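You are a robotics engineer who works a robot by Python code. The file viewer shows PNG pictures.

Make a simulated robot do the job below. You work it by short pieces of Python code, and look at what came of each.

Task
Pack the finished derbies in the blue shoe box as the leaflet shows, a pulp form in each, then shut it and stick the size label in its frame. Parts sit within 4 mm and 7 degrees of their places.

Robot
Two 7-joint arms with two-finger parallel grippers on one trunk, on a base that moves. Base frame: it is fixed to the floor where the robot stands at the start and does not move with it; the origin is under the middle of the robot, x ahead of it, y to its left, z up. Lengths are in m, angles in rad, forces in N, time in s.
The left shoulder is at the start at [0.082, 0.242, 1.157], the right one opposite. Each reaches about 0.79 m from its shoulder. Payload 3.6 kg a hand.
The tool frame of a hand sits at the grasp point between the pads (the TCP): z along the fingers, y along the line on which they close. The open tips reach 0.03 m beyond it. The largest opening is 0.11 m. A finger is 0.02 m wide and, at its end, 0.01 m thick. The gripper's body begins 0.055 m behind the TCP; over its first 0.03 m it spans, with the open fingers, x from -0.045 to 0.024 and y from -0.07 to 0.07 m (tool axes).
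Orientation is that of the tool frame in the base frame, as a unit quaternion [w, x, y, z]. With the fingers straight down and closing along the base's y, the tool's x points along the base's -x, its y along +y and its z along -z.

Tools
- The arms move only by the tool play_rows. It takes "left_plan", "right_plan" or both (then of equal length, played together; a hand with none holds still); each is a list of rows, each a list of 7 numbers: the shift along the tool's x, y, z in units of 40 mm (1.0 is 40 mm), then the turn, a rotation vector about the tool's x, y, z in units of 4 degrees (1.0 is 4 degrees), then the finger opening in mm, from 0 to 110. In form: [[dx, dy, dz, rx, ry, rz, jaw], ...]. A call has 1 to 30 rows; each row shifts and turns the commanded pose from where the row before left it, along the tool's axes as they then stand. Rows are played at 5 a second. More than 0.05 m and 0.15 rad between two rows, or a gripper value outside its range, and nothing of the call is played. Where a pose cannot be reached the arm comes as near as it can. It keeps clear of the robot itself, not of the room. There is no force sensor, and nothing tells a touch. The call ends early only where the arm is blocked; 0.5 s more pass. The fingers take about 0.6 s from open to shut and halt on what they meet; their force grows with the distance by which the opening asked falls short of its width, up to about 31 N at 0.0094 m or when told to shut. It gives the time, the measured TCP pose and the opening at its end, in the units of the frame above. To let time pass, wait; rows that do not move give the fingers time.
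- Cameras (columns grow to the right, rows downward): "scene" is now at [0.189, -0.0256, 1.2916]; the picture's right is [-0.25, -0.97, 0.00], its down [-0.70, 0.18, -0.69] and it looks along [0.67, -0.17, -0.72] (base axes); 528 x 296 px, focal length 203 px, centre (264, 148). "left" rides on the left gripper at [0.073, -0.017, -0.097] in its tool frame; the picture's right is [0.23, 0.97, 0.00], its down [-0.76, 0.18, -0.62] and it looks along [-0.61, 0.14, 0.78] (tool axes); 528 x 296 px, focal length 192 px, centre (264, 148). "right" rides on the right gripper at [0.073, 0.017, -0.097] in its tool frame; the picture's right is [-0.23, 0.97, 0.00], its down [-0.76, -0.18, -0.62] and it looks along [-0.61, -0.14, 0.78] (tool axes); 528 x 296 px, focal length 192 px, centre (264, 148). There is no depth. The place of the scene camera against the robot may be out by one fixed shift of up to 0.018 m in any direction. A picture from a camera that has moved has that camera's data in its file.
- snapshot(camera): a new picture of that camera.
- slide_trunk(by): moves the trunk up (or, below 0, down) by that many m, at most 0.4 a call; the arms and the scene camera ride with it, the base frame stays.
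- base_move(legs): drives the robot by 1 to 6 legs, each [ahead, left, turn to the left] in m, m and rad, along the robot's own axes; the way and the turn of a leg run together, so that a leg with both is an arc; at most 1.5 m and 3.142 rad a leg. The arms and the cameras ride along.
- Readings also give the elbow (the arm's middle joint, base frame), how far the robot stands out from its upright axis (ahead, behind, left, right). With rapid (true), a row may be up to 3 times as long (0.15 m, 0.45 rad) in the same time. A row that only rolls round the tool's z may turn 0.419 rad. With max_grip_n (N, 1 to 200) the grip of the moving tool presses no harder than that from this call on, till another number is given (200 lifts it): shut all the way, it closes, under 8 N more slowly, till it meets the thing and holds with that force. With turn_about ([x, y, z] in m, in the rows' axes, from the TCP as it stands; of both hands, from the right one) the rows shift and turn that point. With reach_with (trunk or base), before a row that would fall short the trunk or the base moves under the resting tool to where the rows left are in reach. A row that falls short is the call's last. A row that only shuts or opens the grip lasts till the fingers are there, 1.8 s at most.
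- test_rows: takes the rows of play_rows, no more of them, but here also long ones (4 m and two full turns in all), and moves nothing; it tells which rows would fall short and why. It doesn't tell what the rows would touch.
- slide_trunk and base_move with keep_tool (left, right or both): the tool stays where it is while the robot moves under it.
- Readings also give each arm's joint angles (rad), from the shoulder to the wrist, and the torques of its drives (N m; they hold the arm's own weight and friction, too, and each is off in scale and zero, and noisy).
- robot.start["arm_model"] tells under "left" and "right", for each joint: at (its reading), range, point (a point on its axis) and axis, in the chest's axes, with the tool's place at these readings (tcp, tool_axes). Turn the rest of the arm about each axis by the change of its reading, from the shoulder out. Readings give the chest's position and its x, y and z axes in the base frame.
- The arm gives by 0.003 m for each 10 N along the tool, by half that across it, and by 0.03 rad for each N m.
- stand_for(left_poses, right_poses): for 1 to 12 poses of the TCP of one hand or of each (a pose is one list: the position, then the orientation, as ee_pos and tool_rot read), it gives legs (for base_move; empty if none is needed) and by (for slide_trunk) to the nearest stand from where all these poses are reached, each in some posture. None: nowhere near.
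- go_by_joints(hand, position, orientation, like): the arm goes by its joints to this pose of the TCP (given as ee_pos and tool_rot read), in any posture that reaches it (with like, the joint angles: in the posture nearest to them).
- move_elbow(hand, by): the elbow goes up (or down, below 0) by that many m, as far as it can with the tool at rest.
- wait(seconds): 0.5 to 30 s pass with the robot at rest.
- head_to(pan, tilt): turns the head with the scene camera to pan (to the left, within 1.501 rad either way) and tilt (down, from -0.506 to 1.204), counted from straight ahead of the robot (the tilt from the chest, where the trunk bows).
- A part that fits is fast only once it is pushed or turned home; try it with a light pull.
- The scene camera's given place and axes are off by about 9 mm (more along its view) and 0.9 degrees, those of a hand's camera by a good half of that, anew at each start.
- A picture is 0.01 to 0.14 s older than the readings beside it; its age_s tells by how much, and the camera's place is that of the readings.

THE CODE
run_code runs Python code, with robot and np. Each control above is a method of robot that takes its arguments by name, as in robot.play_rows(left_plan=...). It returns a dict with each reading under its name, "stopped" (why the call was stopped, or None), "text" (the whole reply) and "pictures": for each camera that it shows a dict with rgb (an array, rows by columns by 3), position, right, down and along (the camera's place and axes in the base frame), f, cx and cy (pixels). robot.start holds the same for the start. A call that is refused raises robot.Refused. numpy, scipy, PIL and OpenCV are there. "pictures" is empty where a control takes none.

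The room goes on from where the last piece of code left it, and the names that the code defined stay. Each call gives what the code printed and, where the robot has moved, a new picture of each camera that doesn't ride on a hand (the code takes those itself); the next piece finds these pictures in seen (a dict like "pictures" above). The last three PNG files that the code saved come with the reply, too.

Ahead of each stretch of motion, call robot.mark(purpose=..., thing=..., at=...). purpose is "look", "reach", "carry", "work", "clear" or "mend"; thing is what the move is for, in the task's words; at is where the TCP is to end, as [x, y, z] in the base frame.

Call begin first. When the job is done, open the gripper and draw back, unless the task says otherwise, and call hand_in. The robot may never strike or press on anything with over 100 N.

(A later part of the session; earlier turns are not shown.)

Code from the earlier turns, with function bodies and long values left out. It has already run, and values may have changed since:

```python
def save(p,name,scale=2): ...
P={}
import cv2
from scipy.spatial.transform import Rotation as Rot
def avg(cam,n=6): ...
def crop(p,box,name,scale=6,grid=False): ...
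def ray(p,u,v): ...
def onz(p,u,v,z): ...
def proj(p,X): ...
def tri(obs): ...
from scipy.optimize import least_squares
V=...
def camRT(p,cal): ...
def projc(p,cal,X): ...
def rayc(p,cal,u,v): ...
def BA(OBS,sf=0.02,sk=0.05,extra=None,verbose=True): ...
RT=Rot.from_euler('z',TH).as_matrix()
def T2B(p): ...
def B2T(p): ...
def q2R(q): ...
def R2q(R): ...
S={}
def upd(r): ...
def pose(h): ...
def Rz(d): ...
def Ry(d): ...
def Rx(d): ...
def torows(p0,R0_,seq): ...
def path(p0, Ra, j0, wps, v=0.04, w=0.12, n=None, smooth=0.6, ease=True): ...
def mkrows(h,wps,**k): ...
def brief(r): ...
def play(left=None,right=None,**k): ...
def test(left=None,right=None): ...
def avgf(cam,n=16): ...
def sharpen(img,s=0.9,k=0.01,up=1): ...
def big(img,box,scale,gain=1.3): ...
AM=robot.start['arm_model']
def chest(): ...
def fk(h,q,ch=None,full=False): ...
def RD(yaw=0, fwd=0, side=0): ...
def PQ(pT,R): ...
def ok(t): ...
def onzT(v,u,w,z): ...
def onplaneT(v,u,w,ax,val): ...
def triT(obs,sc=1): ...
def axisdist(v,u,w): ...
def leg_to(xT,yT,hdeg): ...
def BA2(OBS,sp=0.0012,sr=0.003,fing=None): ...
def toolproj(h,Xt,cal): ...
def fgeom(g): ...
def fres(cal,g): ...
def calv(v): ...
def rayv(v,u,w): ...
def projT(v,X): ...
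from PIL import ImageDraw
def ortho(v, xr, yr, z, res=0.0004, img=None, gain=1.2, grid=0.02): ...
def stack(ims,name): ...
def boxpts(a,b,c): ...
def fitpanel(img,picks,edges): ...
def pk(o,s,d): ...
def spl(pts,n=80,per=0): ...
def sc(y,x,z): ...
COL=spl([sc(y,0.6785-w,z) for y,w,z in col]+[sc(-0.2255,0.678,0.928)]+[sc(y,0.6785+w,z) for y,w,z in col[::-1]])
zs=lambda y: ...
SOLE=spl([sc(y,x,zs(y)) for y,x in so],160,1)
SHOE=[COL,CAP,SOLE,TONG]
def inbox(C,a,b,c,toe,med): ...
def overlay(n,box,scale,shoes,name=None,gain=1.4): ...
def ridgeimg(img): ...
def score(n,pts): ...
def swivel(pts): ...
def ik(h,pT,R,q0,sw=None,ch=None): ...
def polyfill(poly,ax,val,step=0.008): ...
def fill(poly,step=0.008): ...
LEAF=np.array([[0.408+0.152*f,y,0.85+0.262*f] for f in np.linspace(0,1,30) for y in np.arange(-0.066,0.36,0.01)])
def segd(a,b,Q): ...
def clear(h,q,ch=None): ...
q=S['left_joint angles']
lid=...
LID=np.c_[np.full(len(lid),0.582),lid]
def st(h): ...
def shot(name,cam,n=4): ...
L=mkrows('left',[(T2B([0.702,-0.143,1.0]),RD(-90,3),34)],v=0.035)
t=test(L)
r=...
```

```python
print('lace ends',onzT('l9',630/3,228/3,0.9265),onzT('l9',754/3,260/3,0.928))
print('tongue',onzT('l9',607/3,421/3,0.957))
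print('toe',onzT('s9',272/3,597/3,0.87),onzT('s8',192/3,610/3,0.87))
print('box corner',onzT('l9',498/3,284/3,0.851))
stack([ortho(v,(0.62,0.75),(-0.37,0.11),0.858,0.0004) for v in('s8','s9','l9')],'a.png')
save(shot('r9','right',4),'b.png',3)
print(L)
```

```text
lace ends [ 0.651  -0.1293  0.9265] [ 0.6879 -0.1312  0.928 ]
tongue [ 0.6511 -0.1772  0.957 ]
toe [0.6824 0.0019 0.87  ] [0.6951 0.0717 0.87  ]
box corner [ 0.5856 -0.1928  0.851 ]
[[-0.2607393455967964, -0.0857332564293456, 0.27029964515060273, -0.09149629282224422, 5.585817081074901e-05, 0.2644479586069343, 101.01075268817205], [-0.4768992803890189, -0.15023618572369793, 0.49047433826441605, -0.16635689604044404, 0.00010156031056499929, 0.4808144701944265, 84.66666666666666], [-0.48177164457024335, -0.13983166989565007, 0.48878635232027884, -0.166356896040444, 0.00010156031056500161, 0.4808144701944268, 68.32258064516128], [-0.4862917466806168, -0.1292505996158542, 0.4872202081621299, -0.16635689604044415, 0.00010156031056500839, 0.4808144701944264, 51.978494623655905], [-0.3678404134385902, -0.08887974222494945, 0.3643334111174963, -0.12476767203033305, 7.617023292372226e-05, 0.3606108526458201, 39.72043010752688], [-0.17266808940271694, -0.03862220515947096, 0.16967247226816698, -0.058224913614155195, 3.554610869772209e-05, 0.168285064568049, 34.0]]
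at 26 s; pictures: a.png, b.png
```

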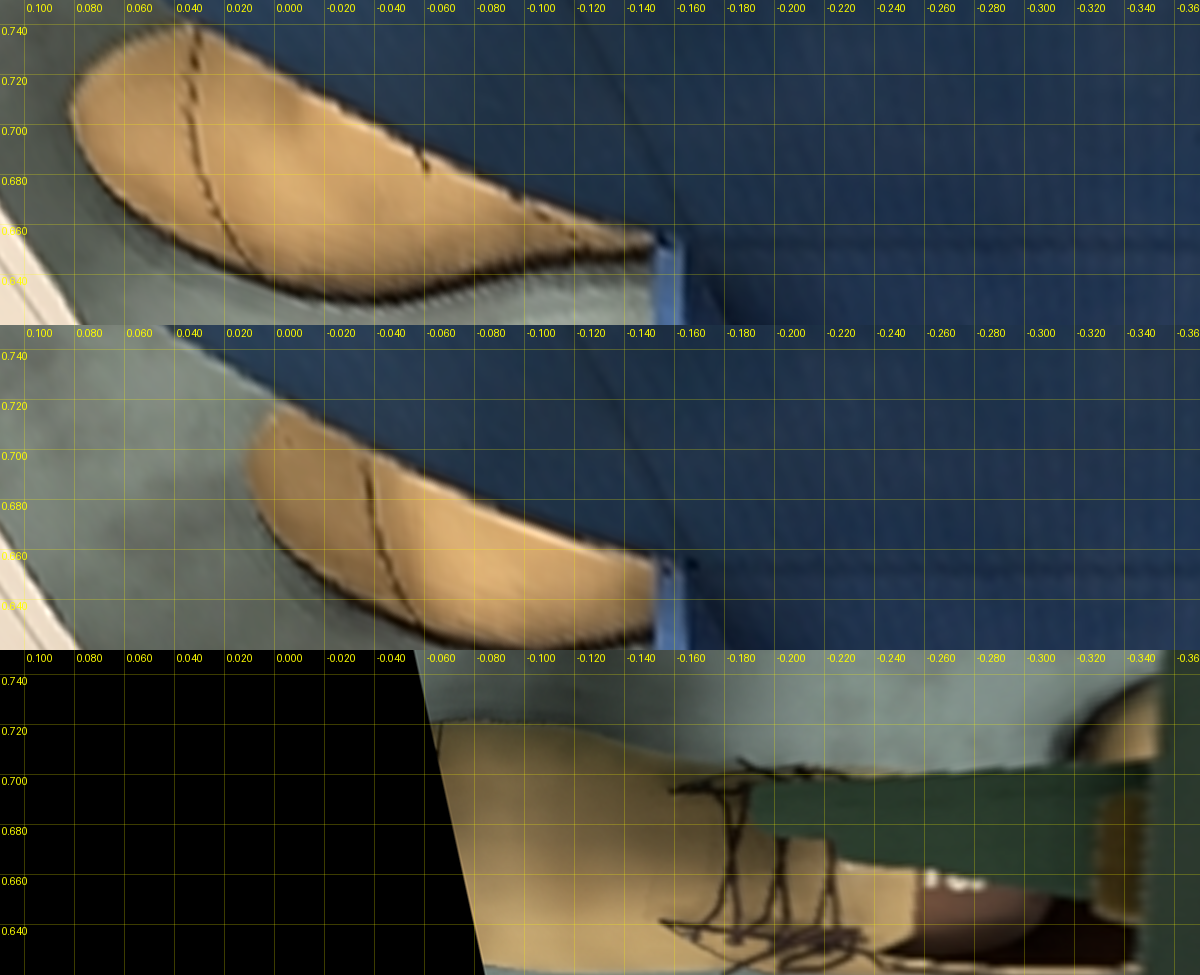

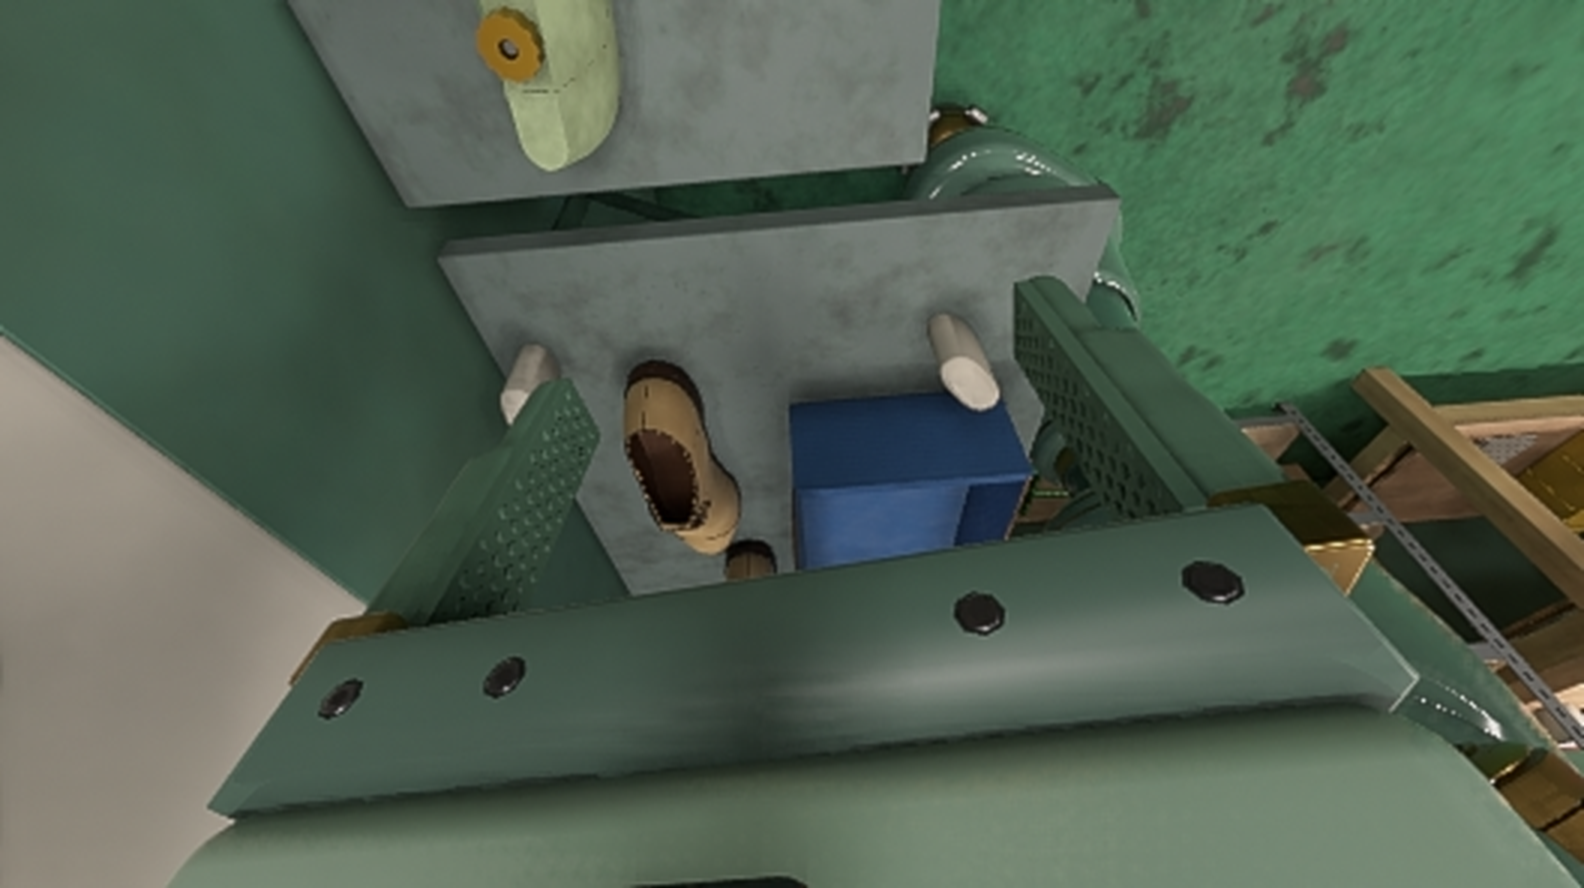

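```python
q=S['left_joint angles']
def chest_at(xT,yT,hdeg,z):
    pitch=np.interp(z,[1.0,1.16,1.269,1.46],[17,9.96,4.8,0.64]);fx=np.interp(z,[1.0,1.16,1.269,1.46],[0.11,0.065,0.031,0.005])
    Rb=RT@Rz(hdeg);return T2B([xT,yT,0])+Rb@np.array([fx,0,z]),Rb@Ry(pitch)
print(chest_at(0.151,-0.31,0,1.269)[0],S['chest position'],S['robot x, y, heading'])
for nm,ch in(('now',None),('lower',chest_at(0.151,-0.31,0,1.19)),('turn-20',chest_at(0.151,-0.31,-20,1.269)),('left',chest_at(0.151,-0.22,-15,1.269))):
  for side in(0,-8):
    for sw in(60,45,30):
        qq,e=ik('left',[0.691,-0.214,0.92],RD(-90,3,side),q,sw,ch);print(nm,side,sw,round(swivel(fk('left',qq,ch,full=True)[2])),qq.round(2),round(e,2),clear('left',qq,ch))
```

```text
[ 0.2292 -0.2769  1.269 ] [0.2313, -0.2794, 1.2653] [0.1987, -0.2814, 0.155]
now 0 60 60 [ 1.68  0.22 -2.17  1.25  2.08 -1.16 -0.27] 0.0 ({'lid': array([0.163, 0.05 , 0.099]), 'leaf': array([0.15 , 0.099, 0.191])}, array([ 0.514, -0.027,  1.255]))
now 0 45 45 [ 1.79  0.12 -2.41  1.25  2.26 -0.98 -0.39] 0.0 ({'lid': array([0.176, 0.055, 0.099]), 'leaf': array([0.178, 0.121, 0.191])}, array([ 0.516, -0.053,  1.285]))
now 0 30 36 [ 1.85  0.05 -2.55  1.25  2.41 -0.88 -0.49] 0.0 ({'lid': array([0.165, 0.056, 0.099]), 'leaf': array([0.193, 0.133, 0.191])}, array([ 0.515, -0.072,  1.3  ]))
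now -8 60 60 [ 1.69  0.29 -2.18  1.29  2.12 -1.01 -0.41] 0.0 ({'lid': array([0.176, 0.054, 0.099]), 'leaf': array([0.152, 0.09 , 0.172])}, array([ 0.51 , -0.007,  1.256]))
now -8 45 45 [ 1.8   0.19 -2.42  1.29  2.33 -0.83 -0.55] 0.0 ({'lid': array([0.187, 0.059, 0.099]), 'leaf': array([0.181, 0.11 , 0.172])}, array([ 0.514, -0.033,  1.287]))
now -8 30 37 [ 1.85  0.12 -2.55  1.29  2.49 -0.75 -0.66] 0.0 ({'lid': array([0.184, 0.061, 0.099]), 'leaf': array([0.194, 0.119, 0.172])}, array([ 0.514, -0.051,  1.301]))
lower 0 60 60 [ 1.93  0.29 -2.14  1.47  2.15 -1.26 -0.14] 0.0 ({'lid': array([0.156, 0.054, 0.099]), 'leaf': array([0.127, 0.09 , 0.191])}, array([ 0.528, -0.002,  1.235]))
lower 0 45 45 [ 2.06  0.18 -2.37  1.47  2.31 -1.05 -0.28] 0.0 ({'lid': array([0.17 , 0.058, 0.099]), 'leaf': array([0.163, 0.114, 0.191])}, array([ 0.525, -0.031,  1.271]))
lower 0 30 33 [ 2.15  0.08 -2.55  1.47  2.48 -0.9  -0.43] 0.0 ({'lid': array([0.171, 0.058, 0.099]), 'leaf': array([0.185, 0.13 , 0.191])}, array([ 0.52 , -0.06 ,  1.294]))
lower -8 60 60 [ 1.93  0.36 -2.16  1.51  2.17 -1.1  -0.27] 0.0 ({'lid': array([0.173, 0.057, 0.099]), 'leaf': array([0.129, 0.085, 0.172])}, array([0.523, 0.019, 1.236]))
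lower -8 45 45 [ 2.07  0.25 -2.4   1.51  2.36 -0.9  -0.43] 0.0 ({'lid': array([0.182, 0.061, 0.099]), 'leaf': array([0.166, 0.104, 0.172])}, array([ 0.522, -0.011,  1.273]))
lower -8 30 35 [ 2.15  0.15 -2.55  1.51  2.53 -0.78 -0.58] 0.01 ({'lid': array([0.19 , 0.062, 0.099]), 'leaf': array([0.185, 0.116, 0.172])}, array([ 0.519, -0.036,  1.294]))
turn-20 0 60 60 [ 1.77  0.74 -2.27  1.68  1.83 -1.09  0.  ] 0.0 ({'lid': array([0.178, 0.077, 0.099]), 'leaf': array([0.165, 0.123, 0.191])}, array([ 0.578, -0.002,  1.278]))
turn-20 0 45 46 [ 1.93  0.61 -2.55  1.68  1.94 -0.86 -0.08] 0.0 ({'lid': array([0.184, 0.081, 0.099]), 'leaf': array([0.198, 0.144, 0.191])}, array([ 0.584, -0.035,  1.316]))
turn-20 0 30 46 [ 1.93  0.61 -2.55  1.68  1.94 -0.86 -0.08] 0.02 ({'lid': array([0.184, 0.081, 0.099]), 'leaf': array([0.198, 0.144, 0.191])}, array([ 0.584, -0.035,  1.316]))
turn-20 -8 60 60 [ 1.78  0.81 -2.29  1.7   1.83 -0.92 -0.13] 0.0 ({'lid': array([0.189, 0.077, 0.099]), 'leaf': array([0.165, 0.113, 0.172])}, array([0.571, 0.019, 1.278]))
turn-20 -8 45 47 [ 1.93  0.69 -2.55  1.7   1.93 -0.72 -0.21] 0.0 ({'lid': array([0.201, 0.081, 0.099]), 'leaf': array([0.195, 0.13 , 0.172])}, array([ 0.578, -0.01 ,  1.312]))
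turn-20 -8 30 47 [ 1.93  0.69 -2.55  1.7   1.93 -0.72 -0.21] 0.02 ({'lid': array([0.201, 0.081, 0.099]), 'leaf': array([0.195, 0.13 , 0.172])}, array([ 0.578, -0.01 ,  1.312]))
left 0 60 60 [ 1.7   0.36 -2.19  1.4   1.99 -1.14  0.01] 0.0 ({'lid': array([0.176, 0.076, 0.099]), 'leaf': array([0.153, 0.118, 0.191])}, array([0.575, 0.006, 1.265]))
left 0 45 45 [ 1.83  0.25 -2.44  1.4   2.15 -0.93 -0.1 ] 0.0 ({'lid': array([0.189, 0.077, 0.099]), 'leaf': array([0.184, 0.135, 0.191])}, array([ 0.573, -0.023,  1.299]))
left 0 30 38 [ 1.88  0.18 -2.55  1.4   2.25 -0.84 -0.17] 0.01 ({'lid': array([0.186, 0.077, 0.099]), 'leaf': array([0.197, 0.143, 0.191])}, array([ 0.57 , -0.039,  1.312]))
left -8 60 60 [ 1.71  0.43 -2.21  1.46  1.96 -0.96 -0.08] 0.0 ({'lid': array([0.192, 0.078, 0.099]), 'leaf': array([0.155, 0.112, 0.172])}, array([0.574, 0.029, 1.267]))
left -8 45 45 [ 1.84  0.31 -2.45  1.46  2.14 -0.75 -0.21] 0.0 ({'lid': array([0.202, 0.08 , 0.099]), 'leaf': array([0.187, 0.126, 0.172])}, array([ 0.574, -0.001,  1.302]))
left -8 30 39 [ 1.88  0.26 -2.55  1.46  2.24 -0.68 -0.29] 0.01 ({'lid': array([0.205, 0.08 , 0.099]), 'leaf': array([0.198, 0.131, 0.172])}, array([ 0.572, -0.015,  1.313]))
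at 26 s; pictures: none, as the robot has not moved
```

```python
def drawT(v,curves,name,box=(0,0,528,296),scale=3,gain=1.0,cols=None):
    im=big(V[v][1]['rgb'].astype(float),box,scale,gain);d=ImageDraw.Draw(im)
    for i,C in enumerate(curves):
        U=(projT(v,np.array(C))-box[:2])*scale
        for u in U:
            if np.all(np.abs(u)<1e4): d.ellipse([u[0]-1.5,u[1]-1.5,u[0]+1.5,u[1]+1.5],fill=(cols or [(255,0,0),(0,255,0),(255,255,0),(0,255,255)])[i%len(cols or 'abcd')])
    if name: im.save(name)
    return im
pts=B2T(fk('left',S['left_joint angles'],full=True)[2]);print(pts)
ax=np.linspace(pts[4],pts[5],40)
cam=B2T(P['s9']['position']);n=np.cross(pts[5]-pts[4],pts[5]-cam);n/=np.linalg.norm(n)
drawT('s9',[ax,ax+0.035*n,ax-0.035*n,np.linspace(pts[5],B2T(pose('left')[0]),30)],'a.png',(0,30,200,200),7)
```

```text
[[ 0.2037 -0.139   1.2638]
 [ 0.2039 -0.071   1.2637]
 [ 0.2875 -0.0314  1.2782]
 [ 0.4954  0.0381  1.299 ]
 [ 0.5741 -0.0089  1.2683]
 [ 0.6919 -0.1435  1.1886]
 [ 0.6947 -0.1434  1.1336]]
at 26 s; pictures: a.png
```

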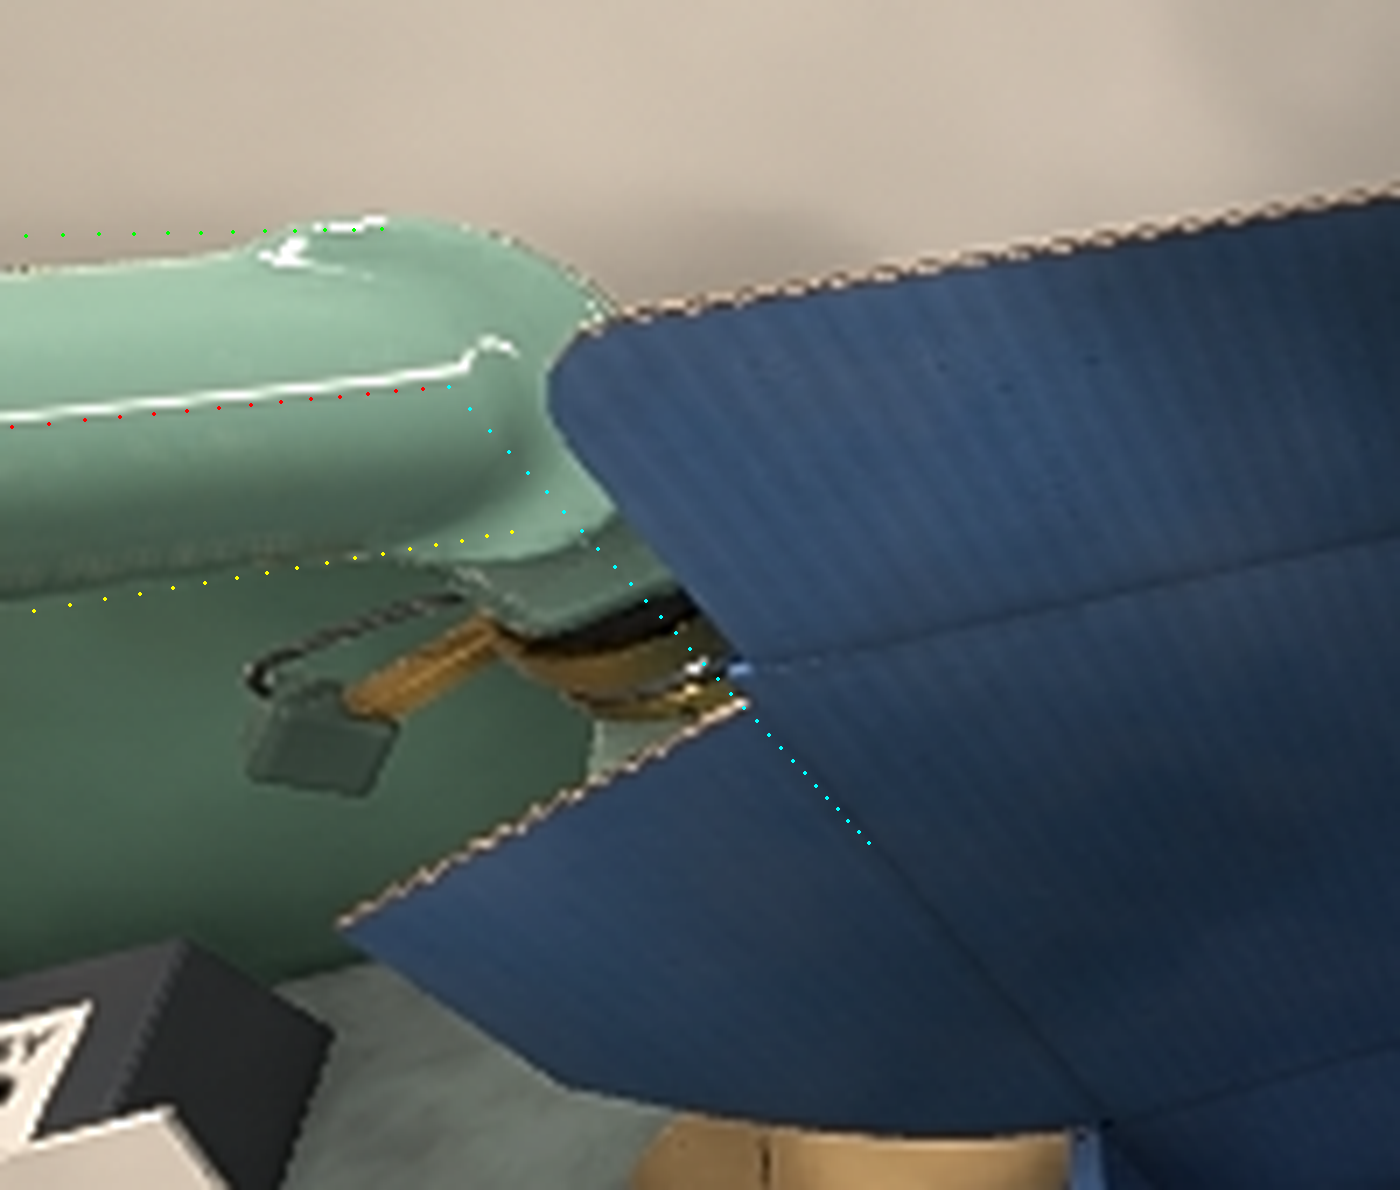

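```python
robot.mark(purpose='reach',thing='left derby',at=list(T2B([0.691,-0.214,0.918])))
RG=RD(-91,3,-4)
L=mkrows('left',[(T2B([0.697,-0.17,1.016]),RD(-90.5,3,-2),32),(T2B([0.689,-0.21,1.012]),RG,32),(T2B([0.689,-0.212,0.975]),RG,32)],v=0.028)
r=play(L);st('left')
shot('l10','left',8);shot('s10','scene',4)
def shoeT(C,cx,cy,cz,yaw,med):
    # yaw 0: toe to +y'; med=+1 for the left shoe
    Pts=np.c_[med*C[:,1],C[:,0],C[:,2]]@Rz(yaw).T;return Pts+[cx,cy,cz]
LACE=np.array([sc(-0.0628,0.6635,0.9265),sc(-0.0634,0.7005,0.928)])
SH1=(0.6835-0.0135,-0.081-0.067,0.85,-0.7,1)
drawT('l10',[shoeT(C,*SH1) for C in SHOE+[LACE]],'a.png',(170,0,350,200),6,1.4)
save(P['s10'],'b.png',3)
```

```text
t 27.3 stopped None
left T [ 0.6908 -0.2107  0.975 ] open 0.0319 q [1.756, 0.323, -2.077, 1.358, 2.121, -1.223, -0.283] elbT [0.5073 0.0027 1.2843]
right T [ 0.5739 -0.8732  1.1983] open 0.1101 q [1.995, 0.155, 1.614, 1.182, 0.429, 2.238, -0.726] elbT [ 0.4916 -0.6324  1.3617]
["left joints allow a turn about the tool's z of: [2.793, -3.491]"]
left swivel 65 ({'lid': array([0.201, 0.078, 0.099]), 'leaf': array([0.177, 0.125, 0.182])}, array([0.508, 0.004, 1.281]))
at 27 s; pictures: scene, a.png, b.png
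```

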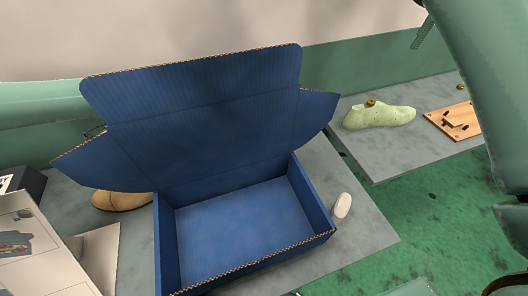

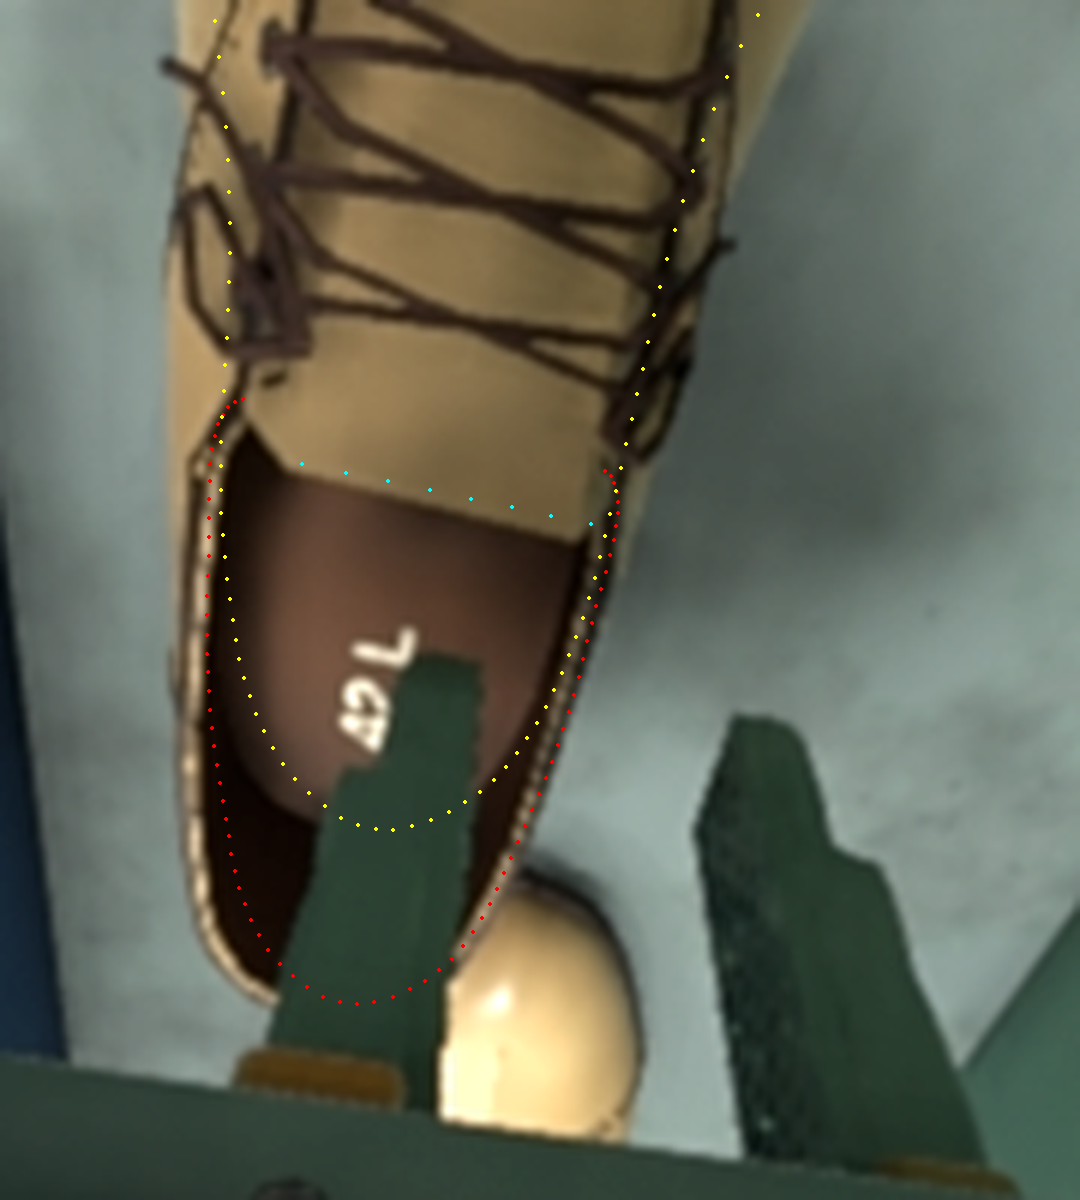

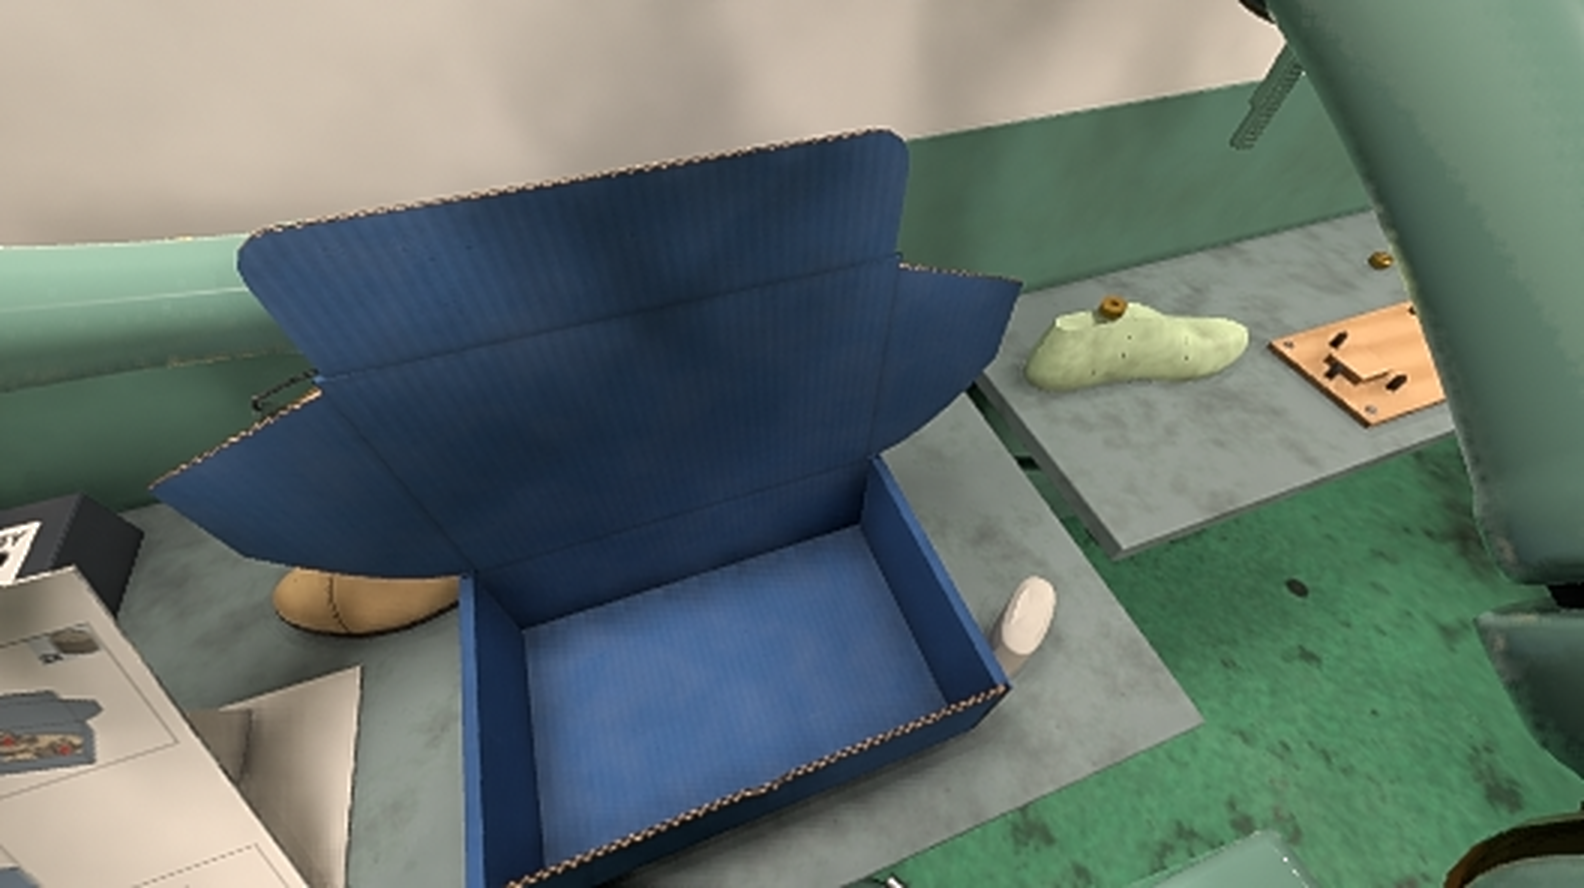

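```python
p0,_=pose('left')
tg=T2B([0.6925,-0.2135,0.919])
L=mkrows('left',[(tg,RG,26)],v=0.02)
L+=[[0,0,0,0,0,0,0]]
r=play(L);st('left')
shot('l11','left',8);shot('s11','scene',4)
drawT('l11',[shoeT(C,*SH1) for C in SHOE+[LACE]],'a.png',(130,0,370,200),5,1.5)
save(P['s11'],'b.png',3)
```

```text
t 29.5 stopped None
left T [ 0.6923 -0.2139  0.92  ] open 0.0059 q [1.63, 0.279, -2.082, 1.258, 2.021, -1.152, -0.323] elbT [ 0.511  -0.0132  1.2432]
right T [ 0.5739 -0.873   1.1985] open 0.1101 q [1.995, 0.155, 1.614, 1.182, 0.429, 2.238, -0.726] elbT [ 0.4916 -0.6324  1.3617]
["left joints allow a turn about the tool's z of: [2.793, -3.491]"]
left swivel 66 ({'lid': array([0.164, 0.05 , 0.1  ]), 'leaf': array([0.14 , 0.086, 0.181])}, array([ 0.51 , -0.009,  1.242]))
at 29 s; pictures: scene, a.png, b.png
```

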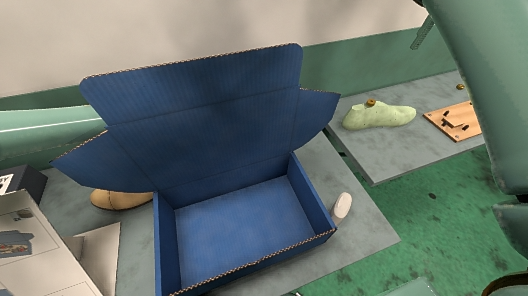

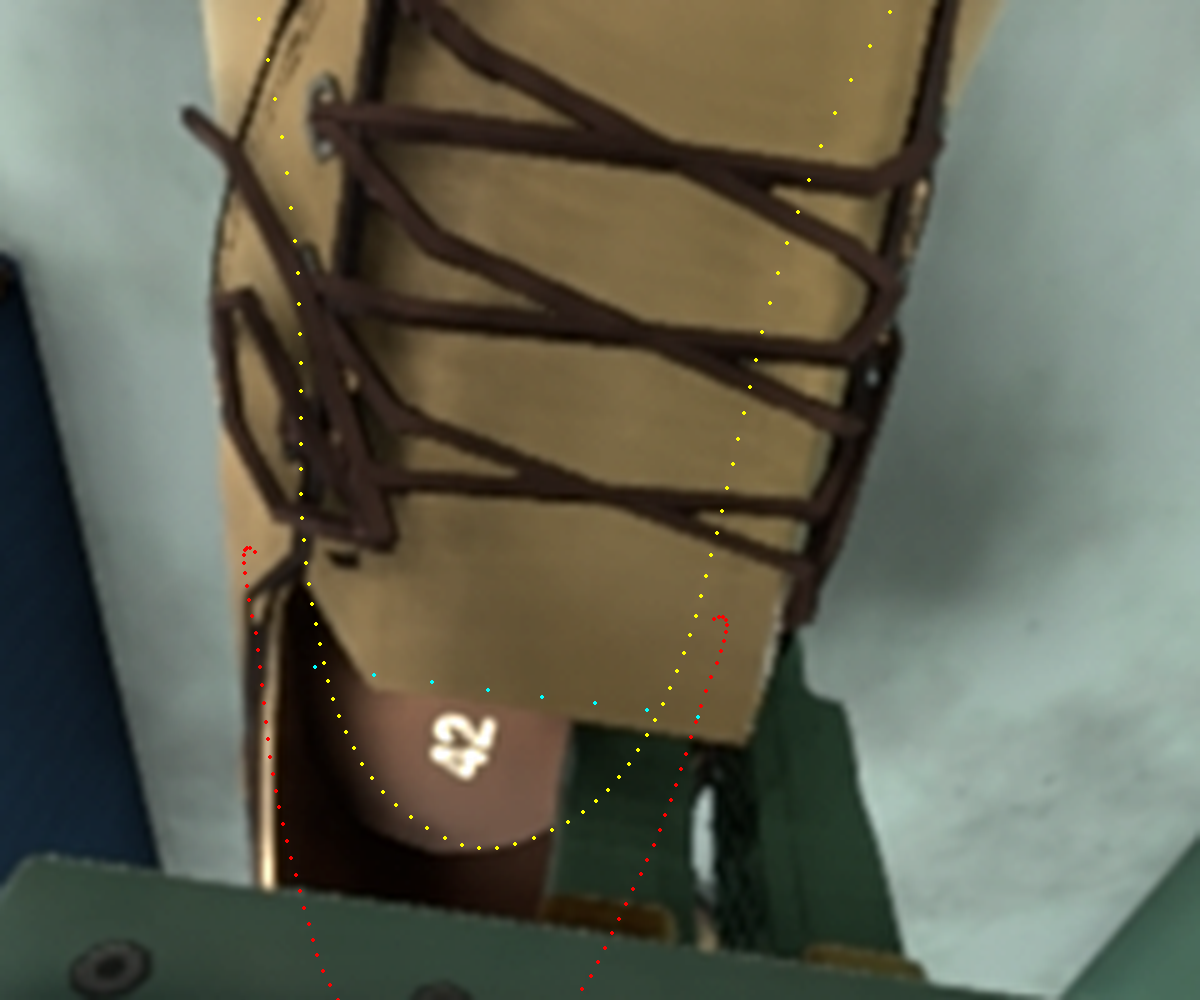

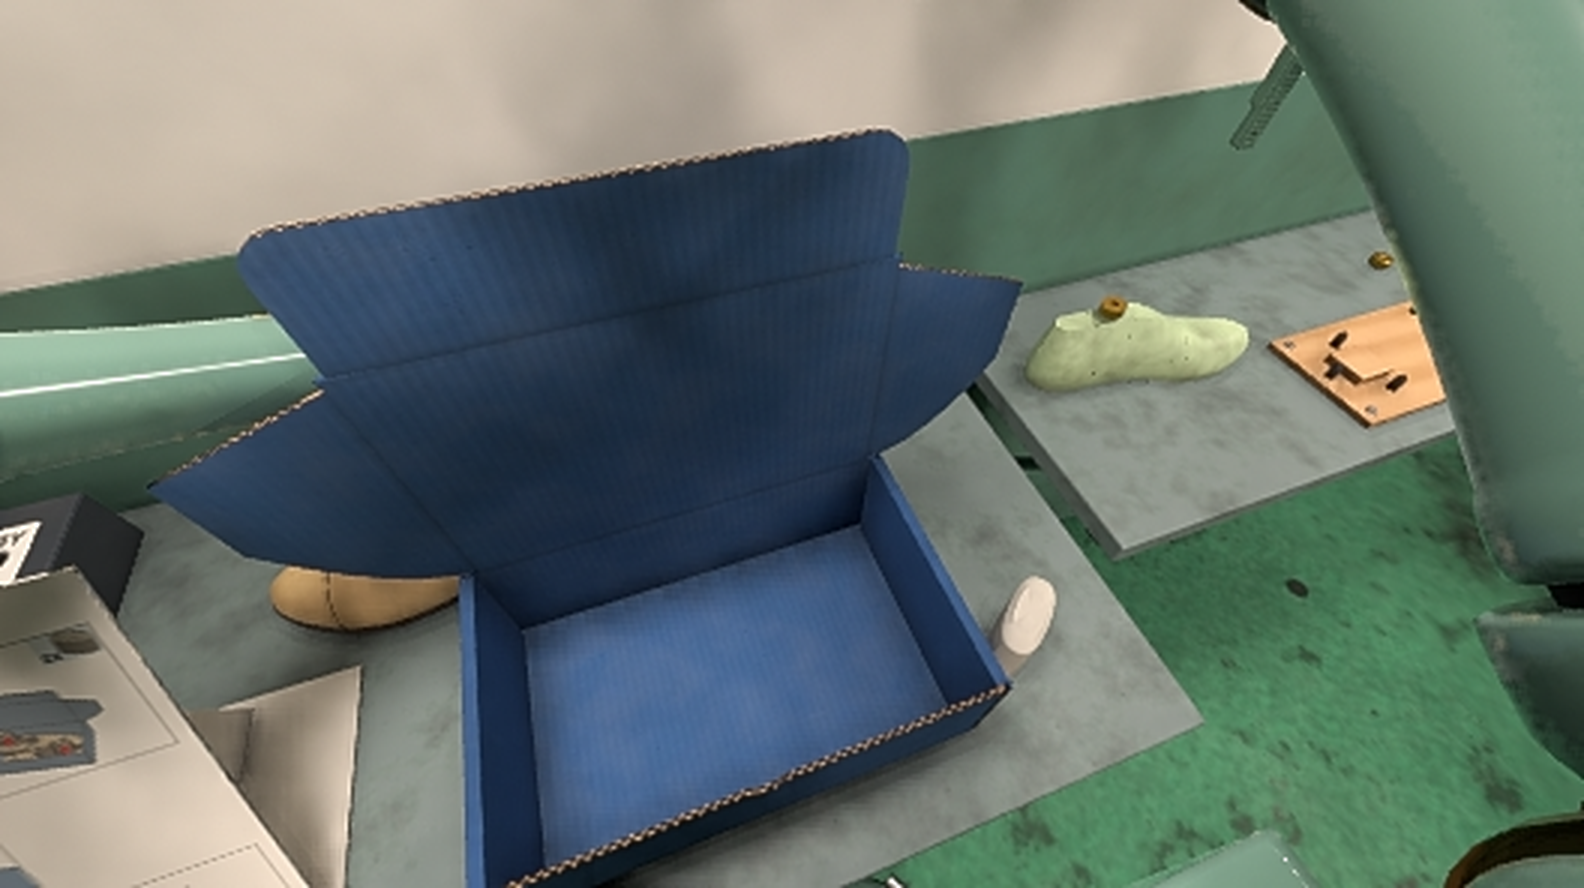

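```python
robot.mark(purpose='carry',thing='left derby',at=list(T2B([0.504,-0.305,0.923])))
L=mkrows('left',[(T2B([0.695,-0.205,0.97]),RG,0),(T2B([0.695,-0.12,1.09]),RG,0)],v=0.03)
r=play(L);st('left')
shot('l12','left',8);shot('s12','scene',4)
crop(P['l12'],(130,0,370,200),'a.png',5)
save(P['s12'],'b.png',3)
```

```text
t 32.0 stopped None
left T [ 0.6972 -0.1198  1.089 ] open 0.0059 q [1.941, 0.574, -2.005, 1.456, 2.295, -1.484, -0.367] elbT [0.4714 0.0734 1.3408]
right T [ 0.5742 -0.873   1.1983] open 0.1101 q [1.976, 0.155, 1.616, 1.183, 0.45, 2.227, -0.721] elbT [ 0.4889 -0.6272  1.369 ]
["left joints allow a turn about the tool's z of: [3.316, -3.665]"]
left swivel 69 ({'lid': array([0.296, 0.153, 0.113]), 'leaf': array([0.243, 0.199, 0.147])}, array([0.471, 0.076, 1.338]))
at 32 s; pictures: scene, a.png, b.png
```

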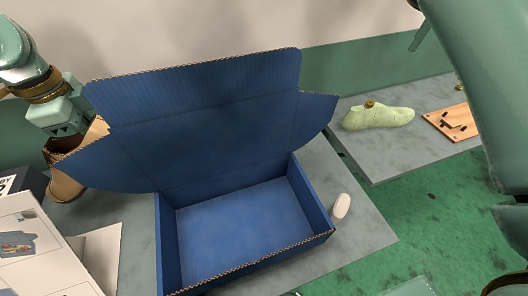

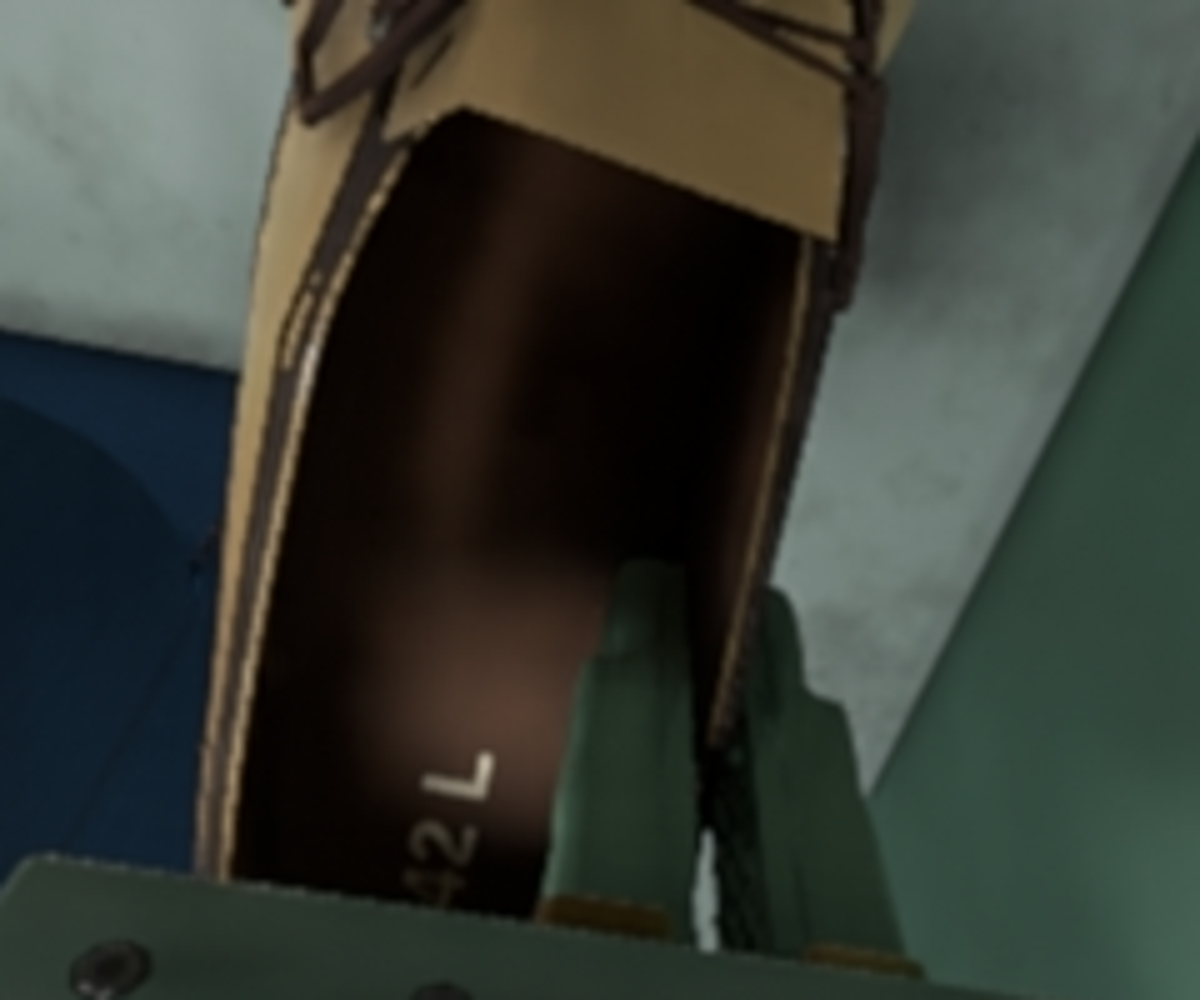

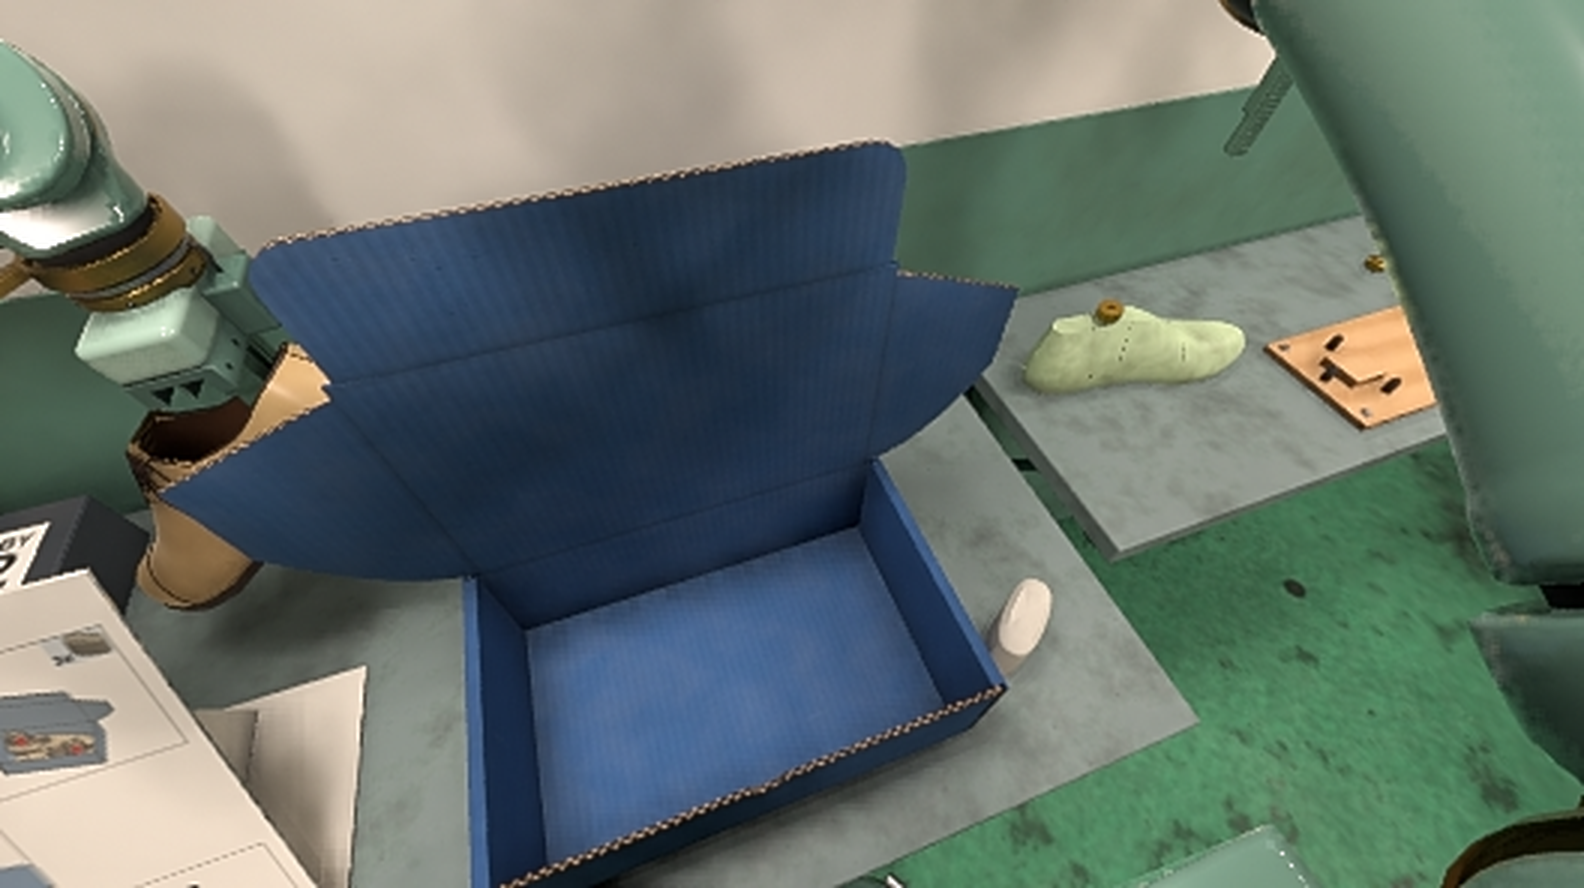

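```python
p=shot('l13','left',8);print('change',np.abs(p['rgb'].astype(float)-P['l12']['rgb']).mean(),np.abs(p['rgb'].astype(float)-P['l12']['rgb']).max())
# shoe frame: (toe, medial, up) -> table
def shoeP(C,x,med=1):
    Pts=np.c_[med*C[:,1],C[:,0],C[:,2]];return Pts@Rot.from_rotvec(x[3:]).as_matrix().T+x[:3]
TG=np.array([sc(-0.1115,0.6655,0.957),sc(-0.1125,0.6955,0.957)])
L42=np.array([sc(-0.1923,0.6788,0.8728)])
def curve_res(v,Cw,uvs):
    U=projT(v,Cw);out=[]
    for uv in uvs:
        a,b=U[:-1],U[1:];t=np.clip(((uv-a)*(b-a)).sum(1)/((b-a)**2).sum(1),0,1);D=uv-a-t[:,None]*(b-a);i=np.argmin((D**2).sum(1))
        n=(b-a)[i];out.append(np.sign(n[0]*D[i][1]-n[1]*D[i][0])*np.linalg.norm(D[i]))
    return np.array(out)
def c5(u,v,o=(130,0),s=5): return np.array([o[0]+u/s,o[1]+v/s])
def f(x):
    e=[(projT('l13',shoeP(TG,x))-[c5(465,107),c5(835,240)]).ravel(),(projT('l13',shoeP(L42,x))-c5(448,840)).ravel(),
       curve_res('l13',shoeP(COL,x),[c5(335,270),c5(290,400),c5(250,600),c5(220,850),c5(800,350),c5(765,530),c5(728,720)])*0.5,
       curve_res('s12',shoeP(SOLE,x),[np.array(a)/3 for a in[(190,608),(160,598),(230,592),(260,568)]])]
    return np.concatenate(e)
s=least_squares(f,np.r_[0.67,-0.11,1.0,-0.7,0,0],x_scale=[.01]*3+[.1]*3);XS=s.x;print(XS,Rot.from_rotvec(XS[3:]).as_euler('yxz',degrees=True),s.fun.round(1))
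drawT('l13',[shoeP(C,XS) for C in SHOE],'a.png',(130,0,370,200),5,1.5)
drawT('s12',[shoeP(C,XS) for C in SHOE],'b.png',(0,60,140,220),7,1.2)
pl,Rl=pose('left');Rs=Rot.from_rotvec(XS[3:]).as_matrix()
print('TCP in shoe',Rs.T@(B2T(pl)-XS[:3]),'tip',Rs.T@(B2T(pl+Rl[:,2]*0.03)-XS[:3]))
H=(shoeP(COL,XS)@RT.T-pl)@Rl;print('collar in tool',H[::6]);print('lowest',shoeP(SOLE,XS)[:,2].min())
```

```text
change 1.3165800743925744 6.0
[ 0.672  -0.0838  0.9953 -0.5532  0.081  -0.0835] [  3.6608 -31.8381  -3.8696] [-0.9 -0.4  1.   0.8 -0.1 -0.4 -1.2 -0.1  0.9  2.3  0.2  0.6  1.5 -0.7  1.5  0.2  2. ]
TCP in shoe [ 0.0236 -0.0785  0.0632] tip [ 0.0268 -0.0645  0.0368]
collar in tool [[ 0.0581 -0.0436 -0.0087]
 [ 0.0405 -0.0513 -0.0025]
 [ 0.0209 -0.0541 -0.0051]
 [ 0.0025 -0.0548 -0.0132]
 [-0.0146 -0.0527 -0.0234]
 [-0.0303 -0.0485 -0.0352]
 [-0.0442 -0.038  -0.0452]
 [-0.0474 -0.02   -0.0445]
 [-0.0358 -0.008  -0.0329]
 [-0.021  -0.0036 -0.0201]
 [-0.0046 -0.0008 -0.0089]
 [ 0.0136 -0.0002 -0.0004]
 [ 0.0333 -0.0003  0.0032]
 [ 0.0521 -0.0031 -0.0025]]
lowest 0.9271947577237254
at 32 s; pictures: a.png, b.png
```

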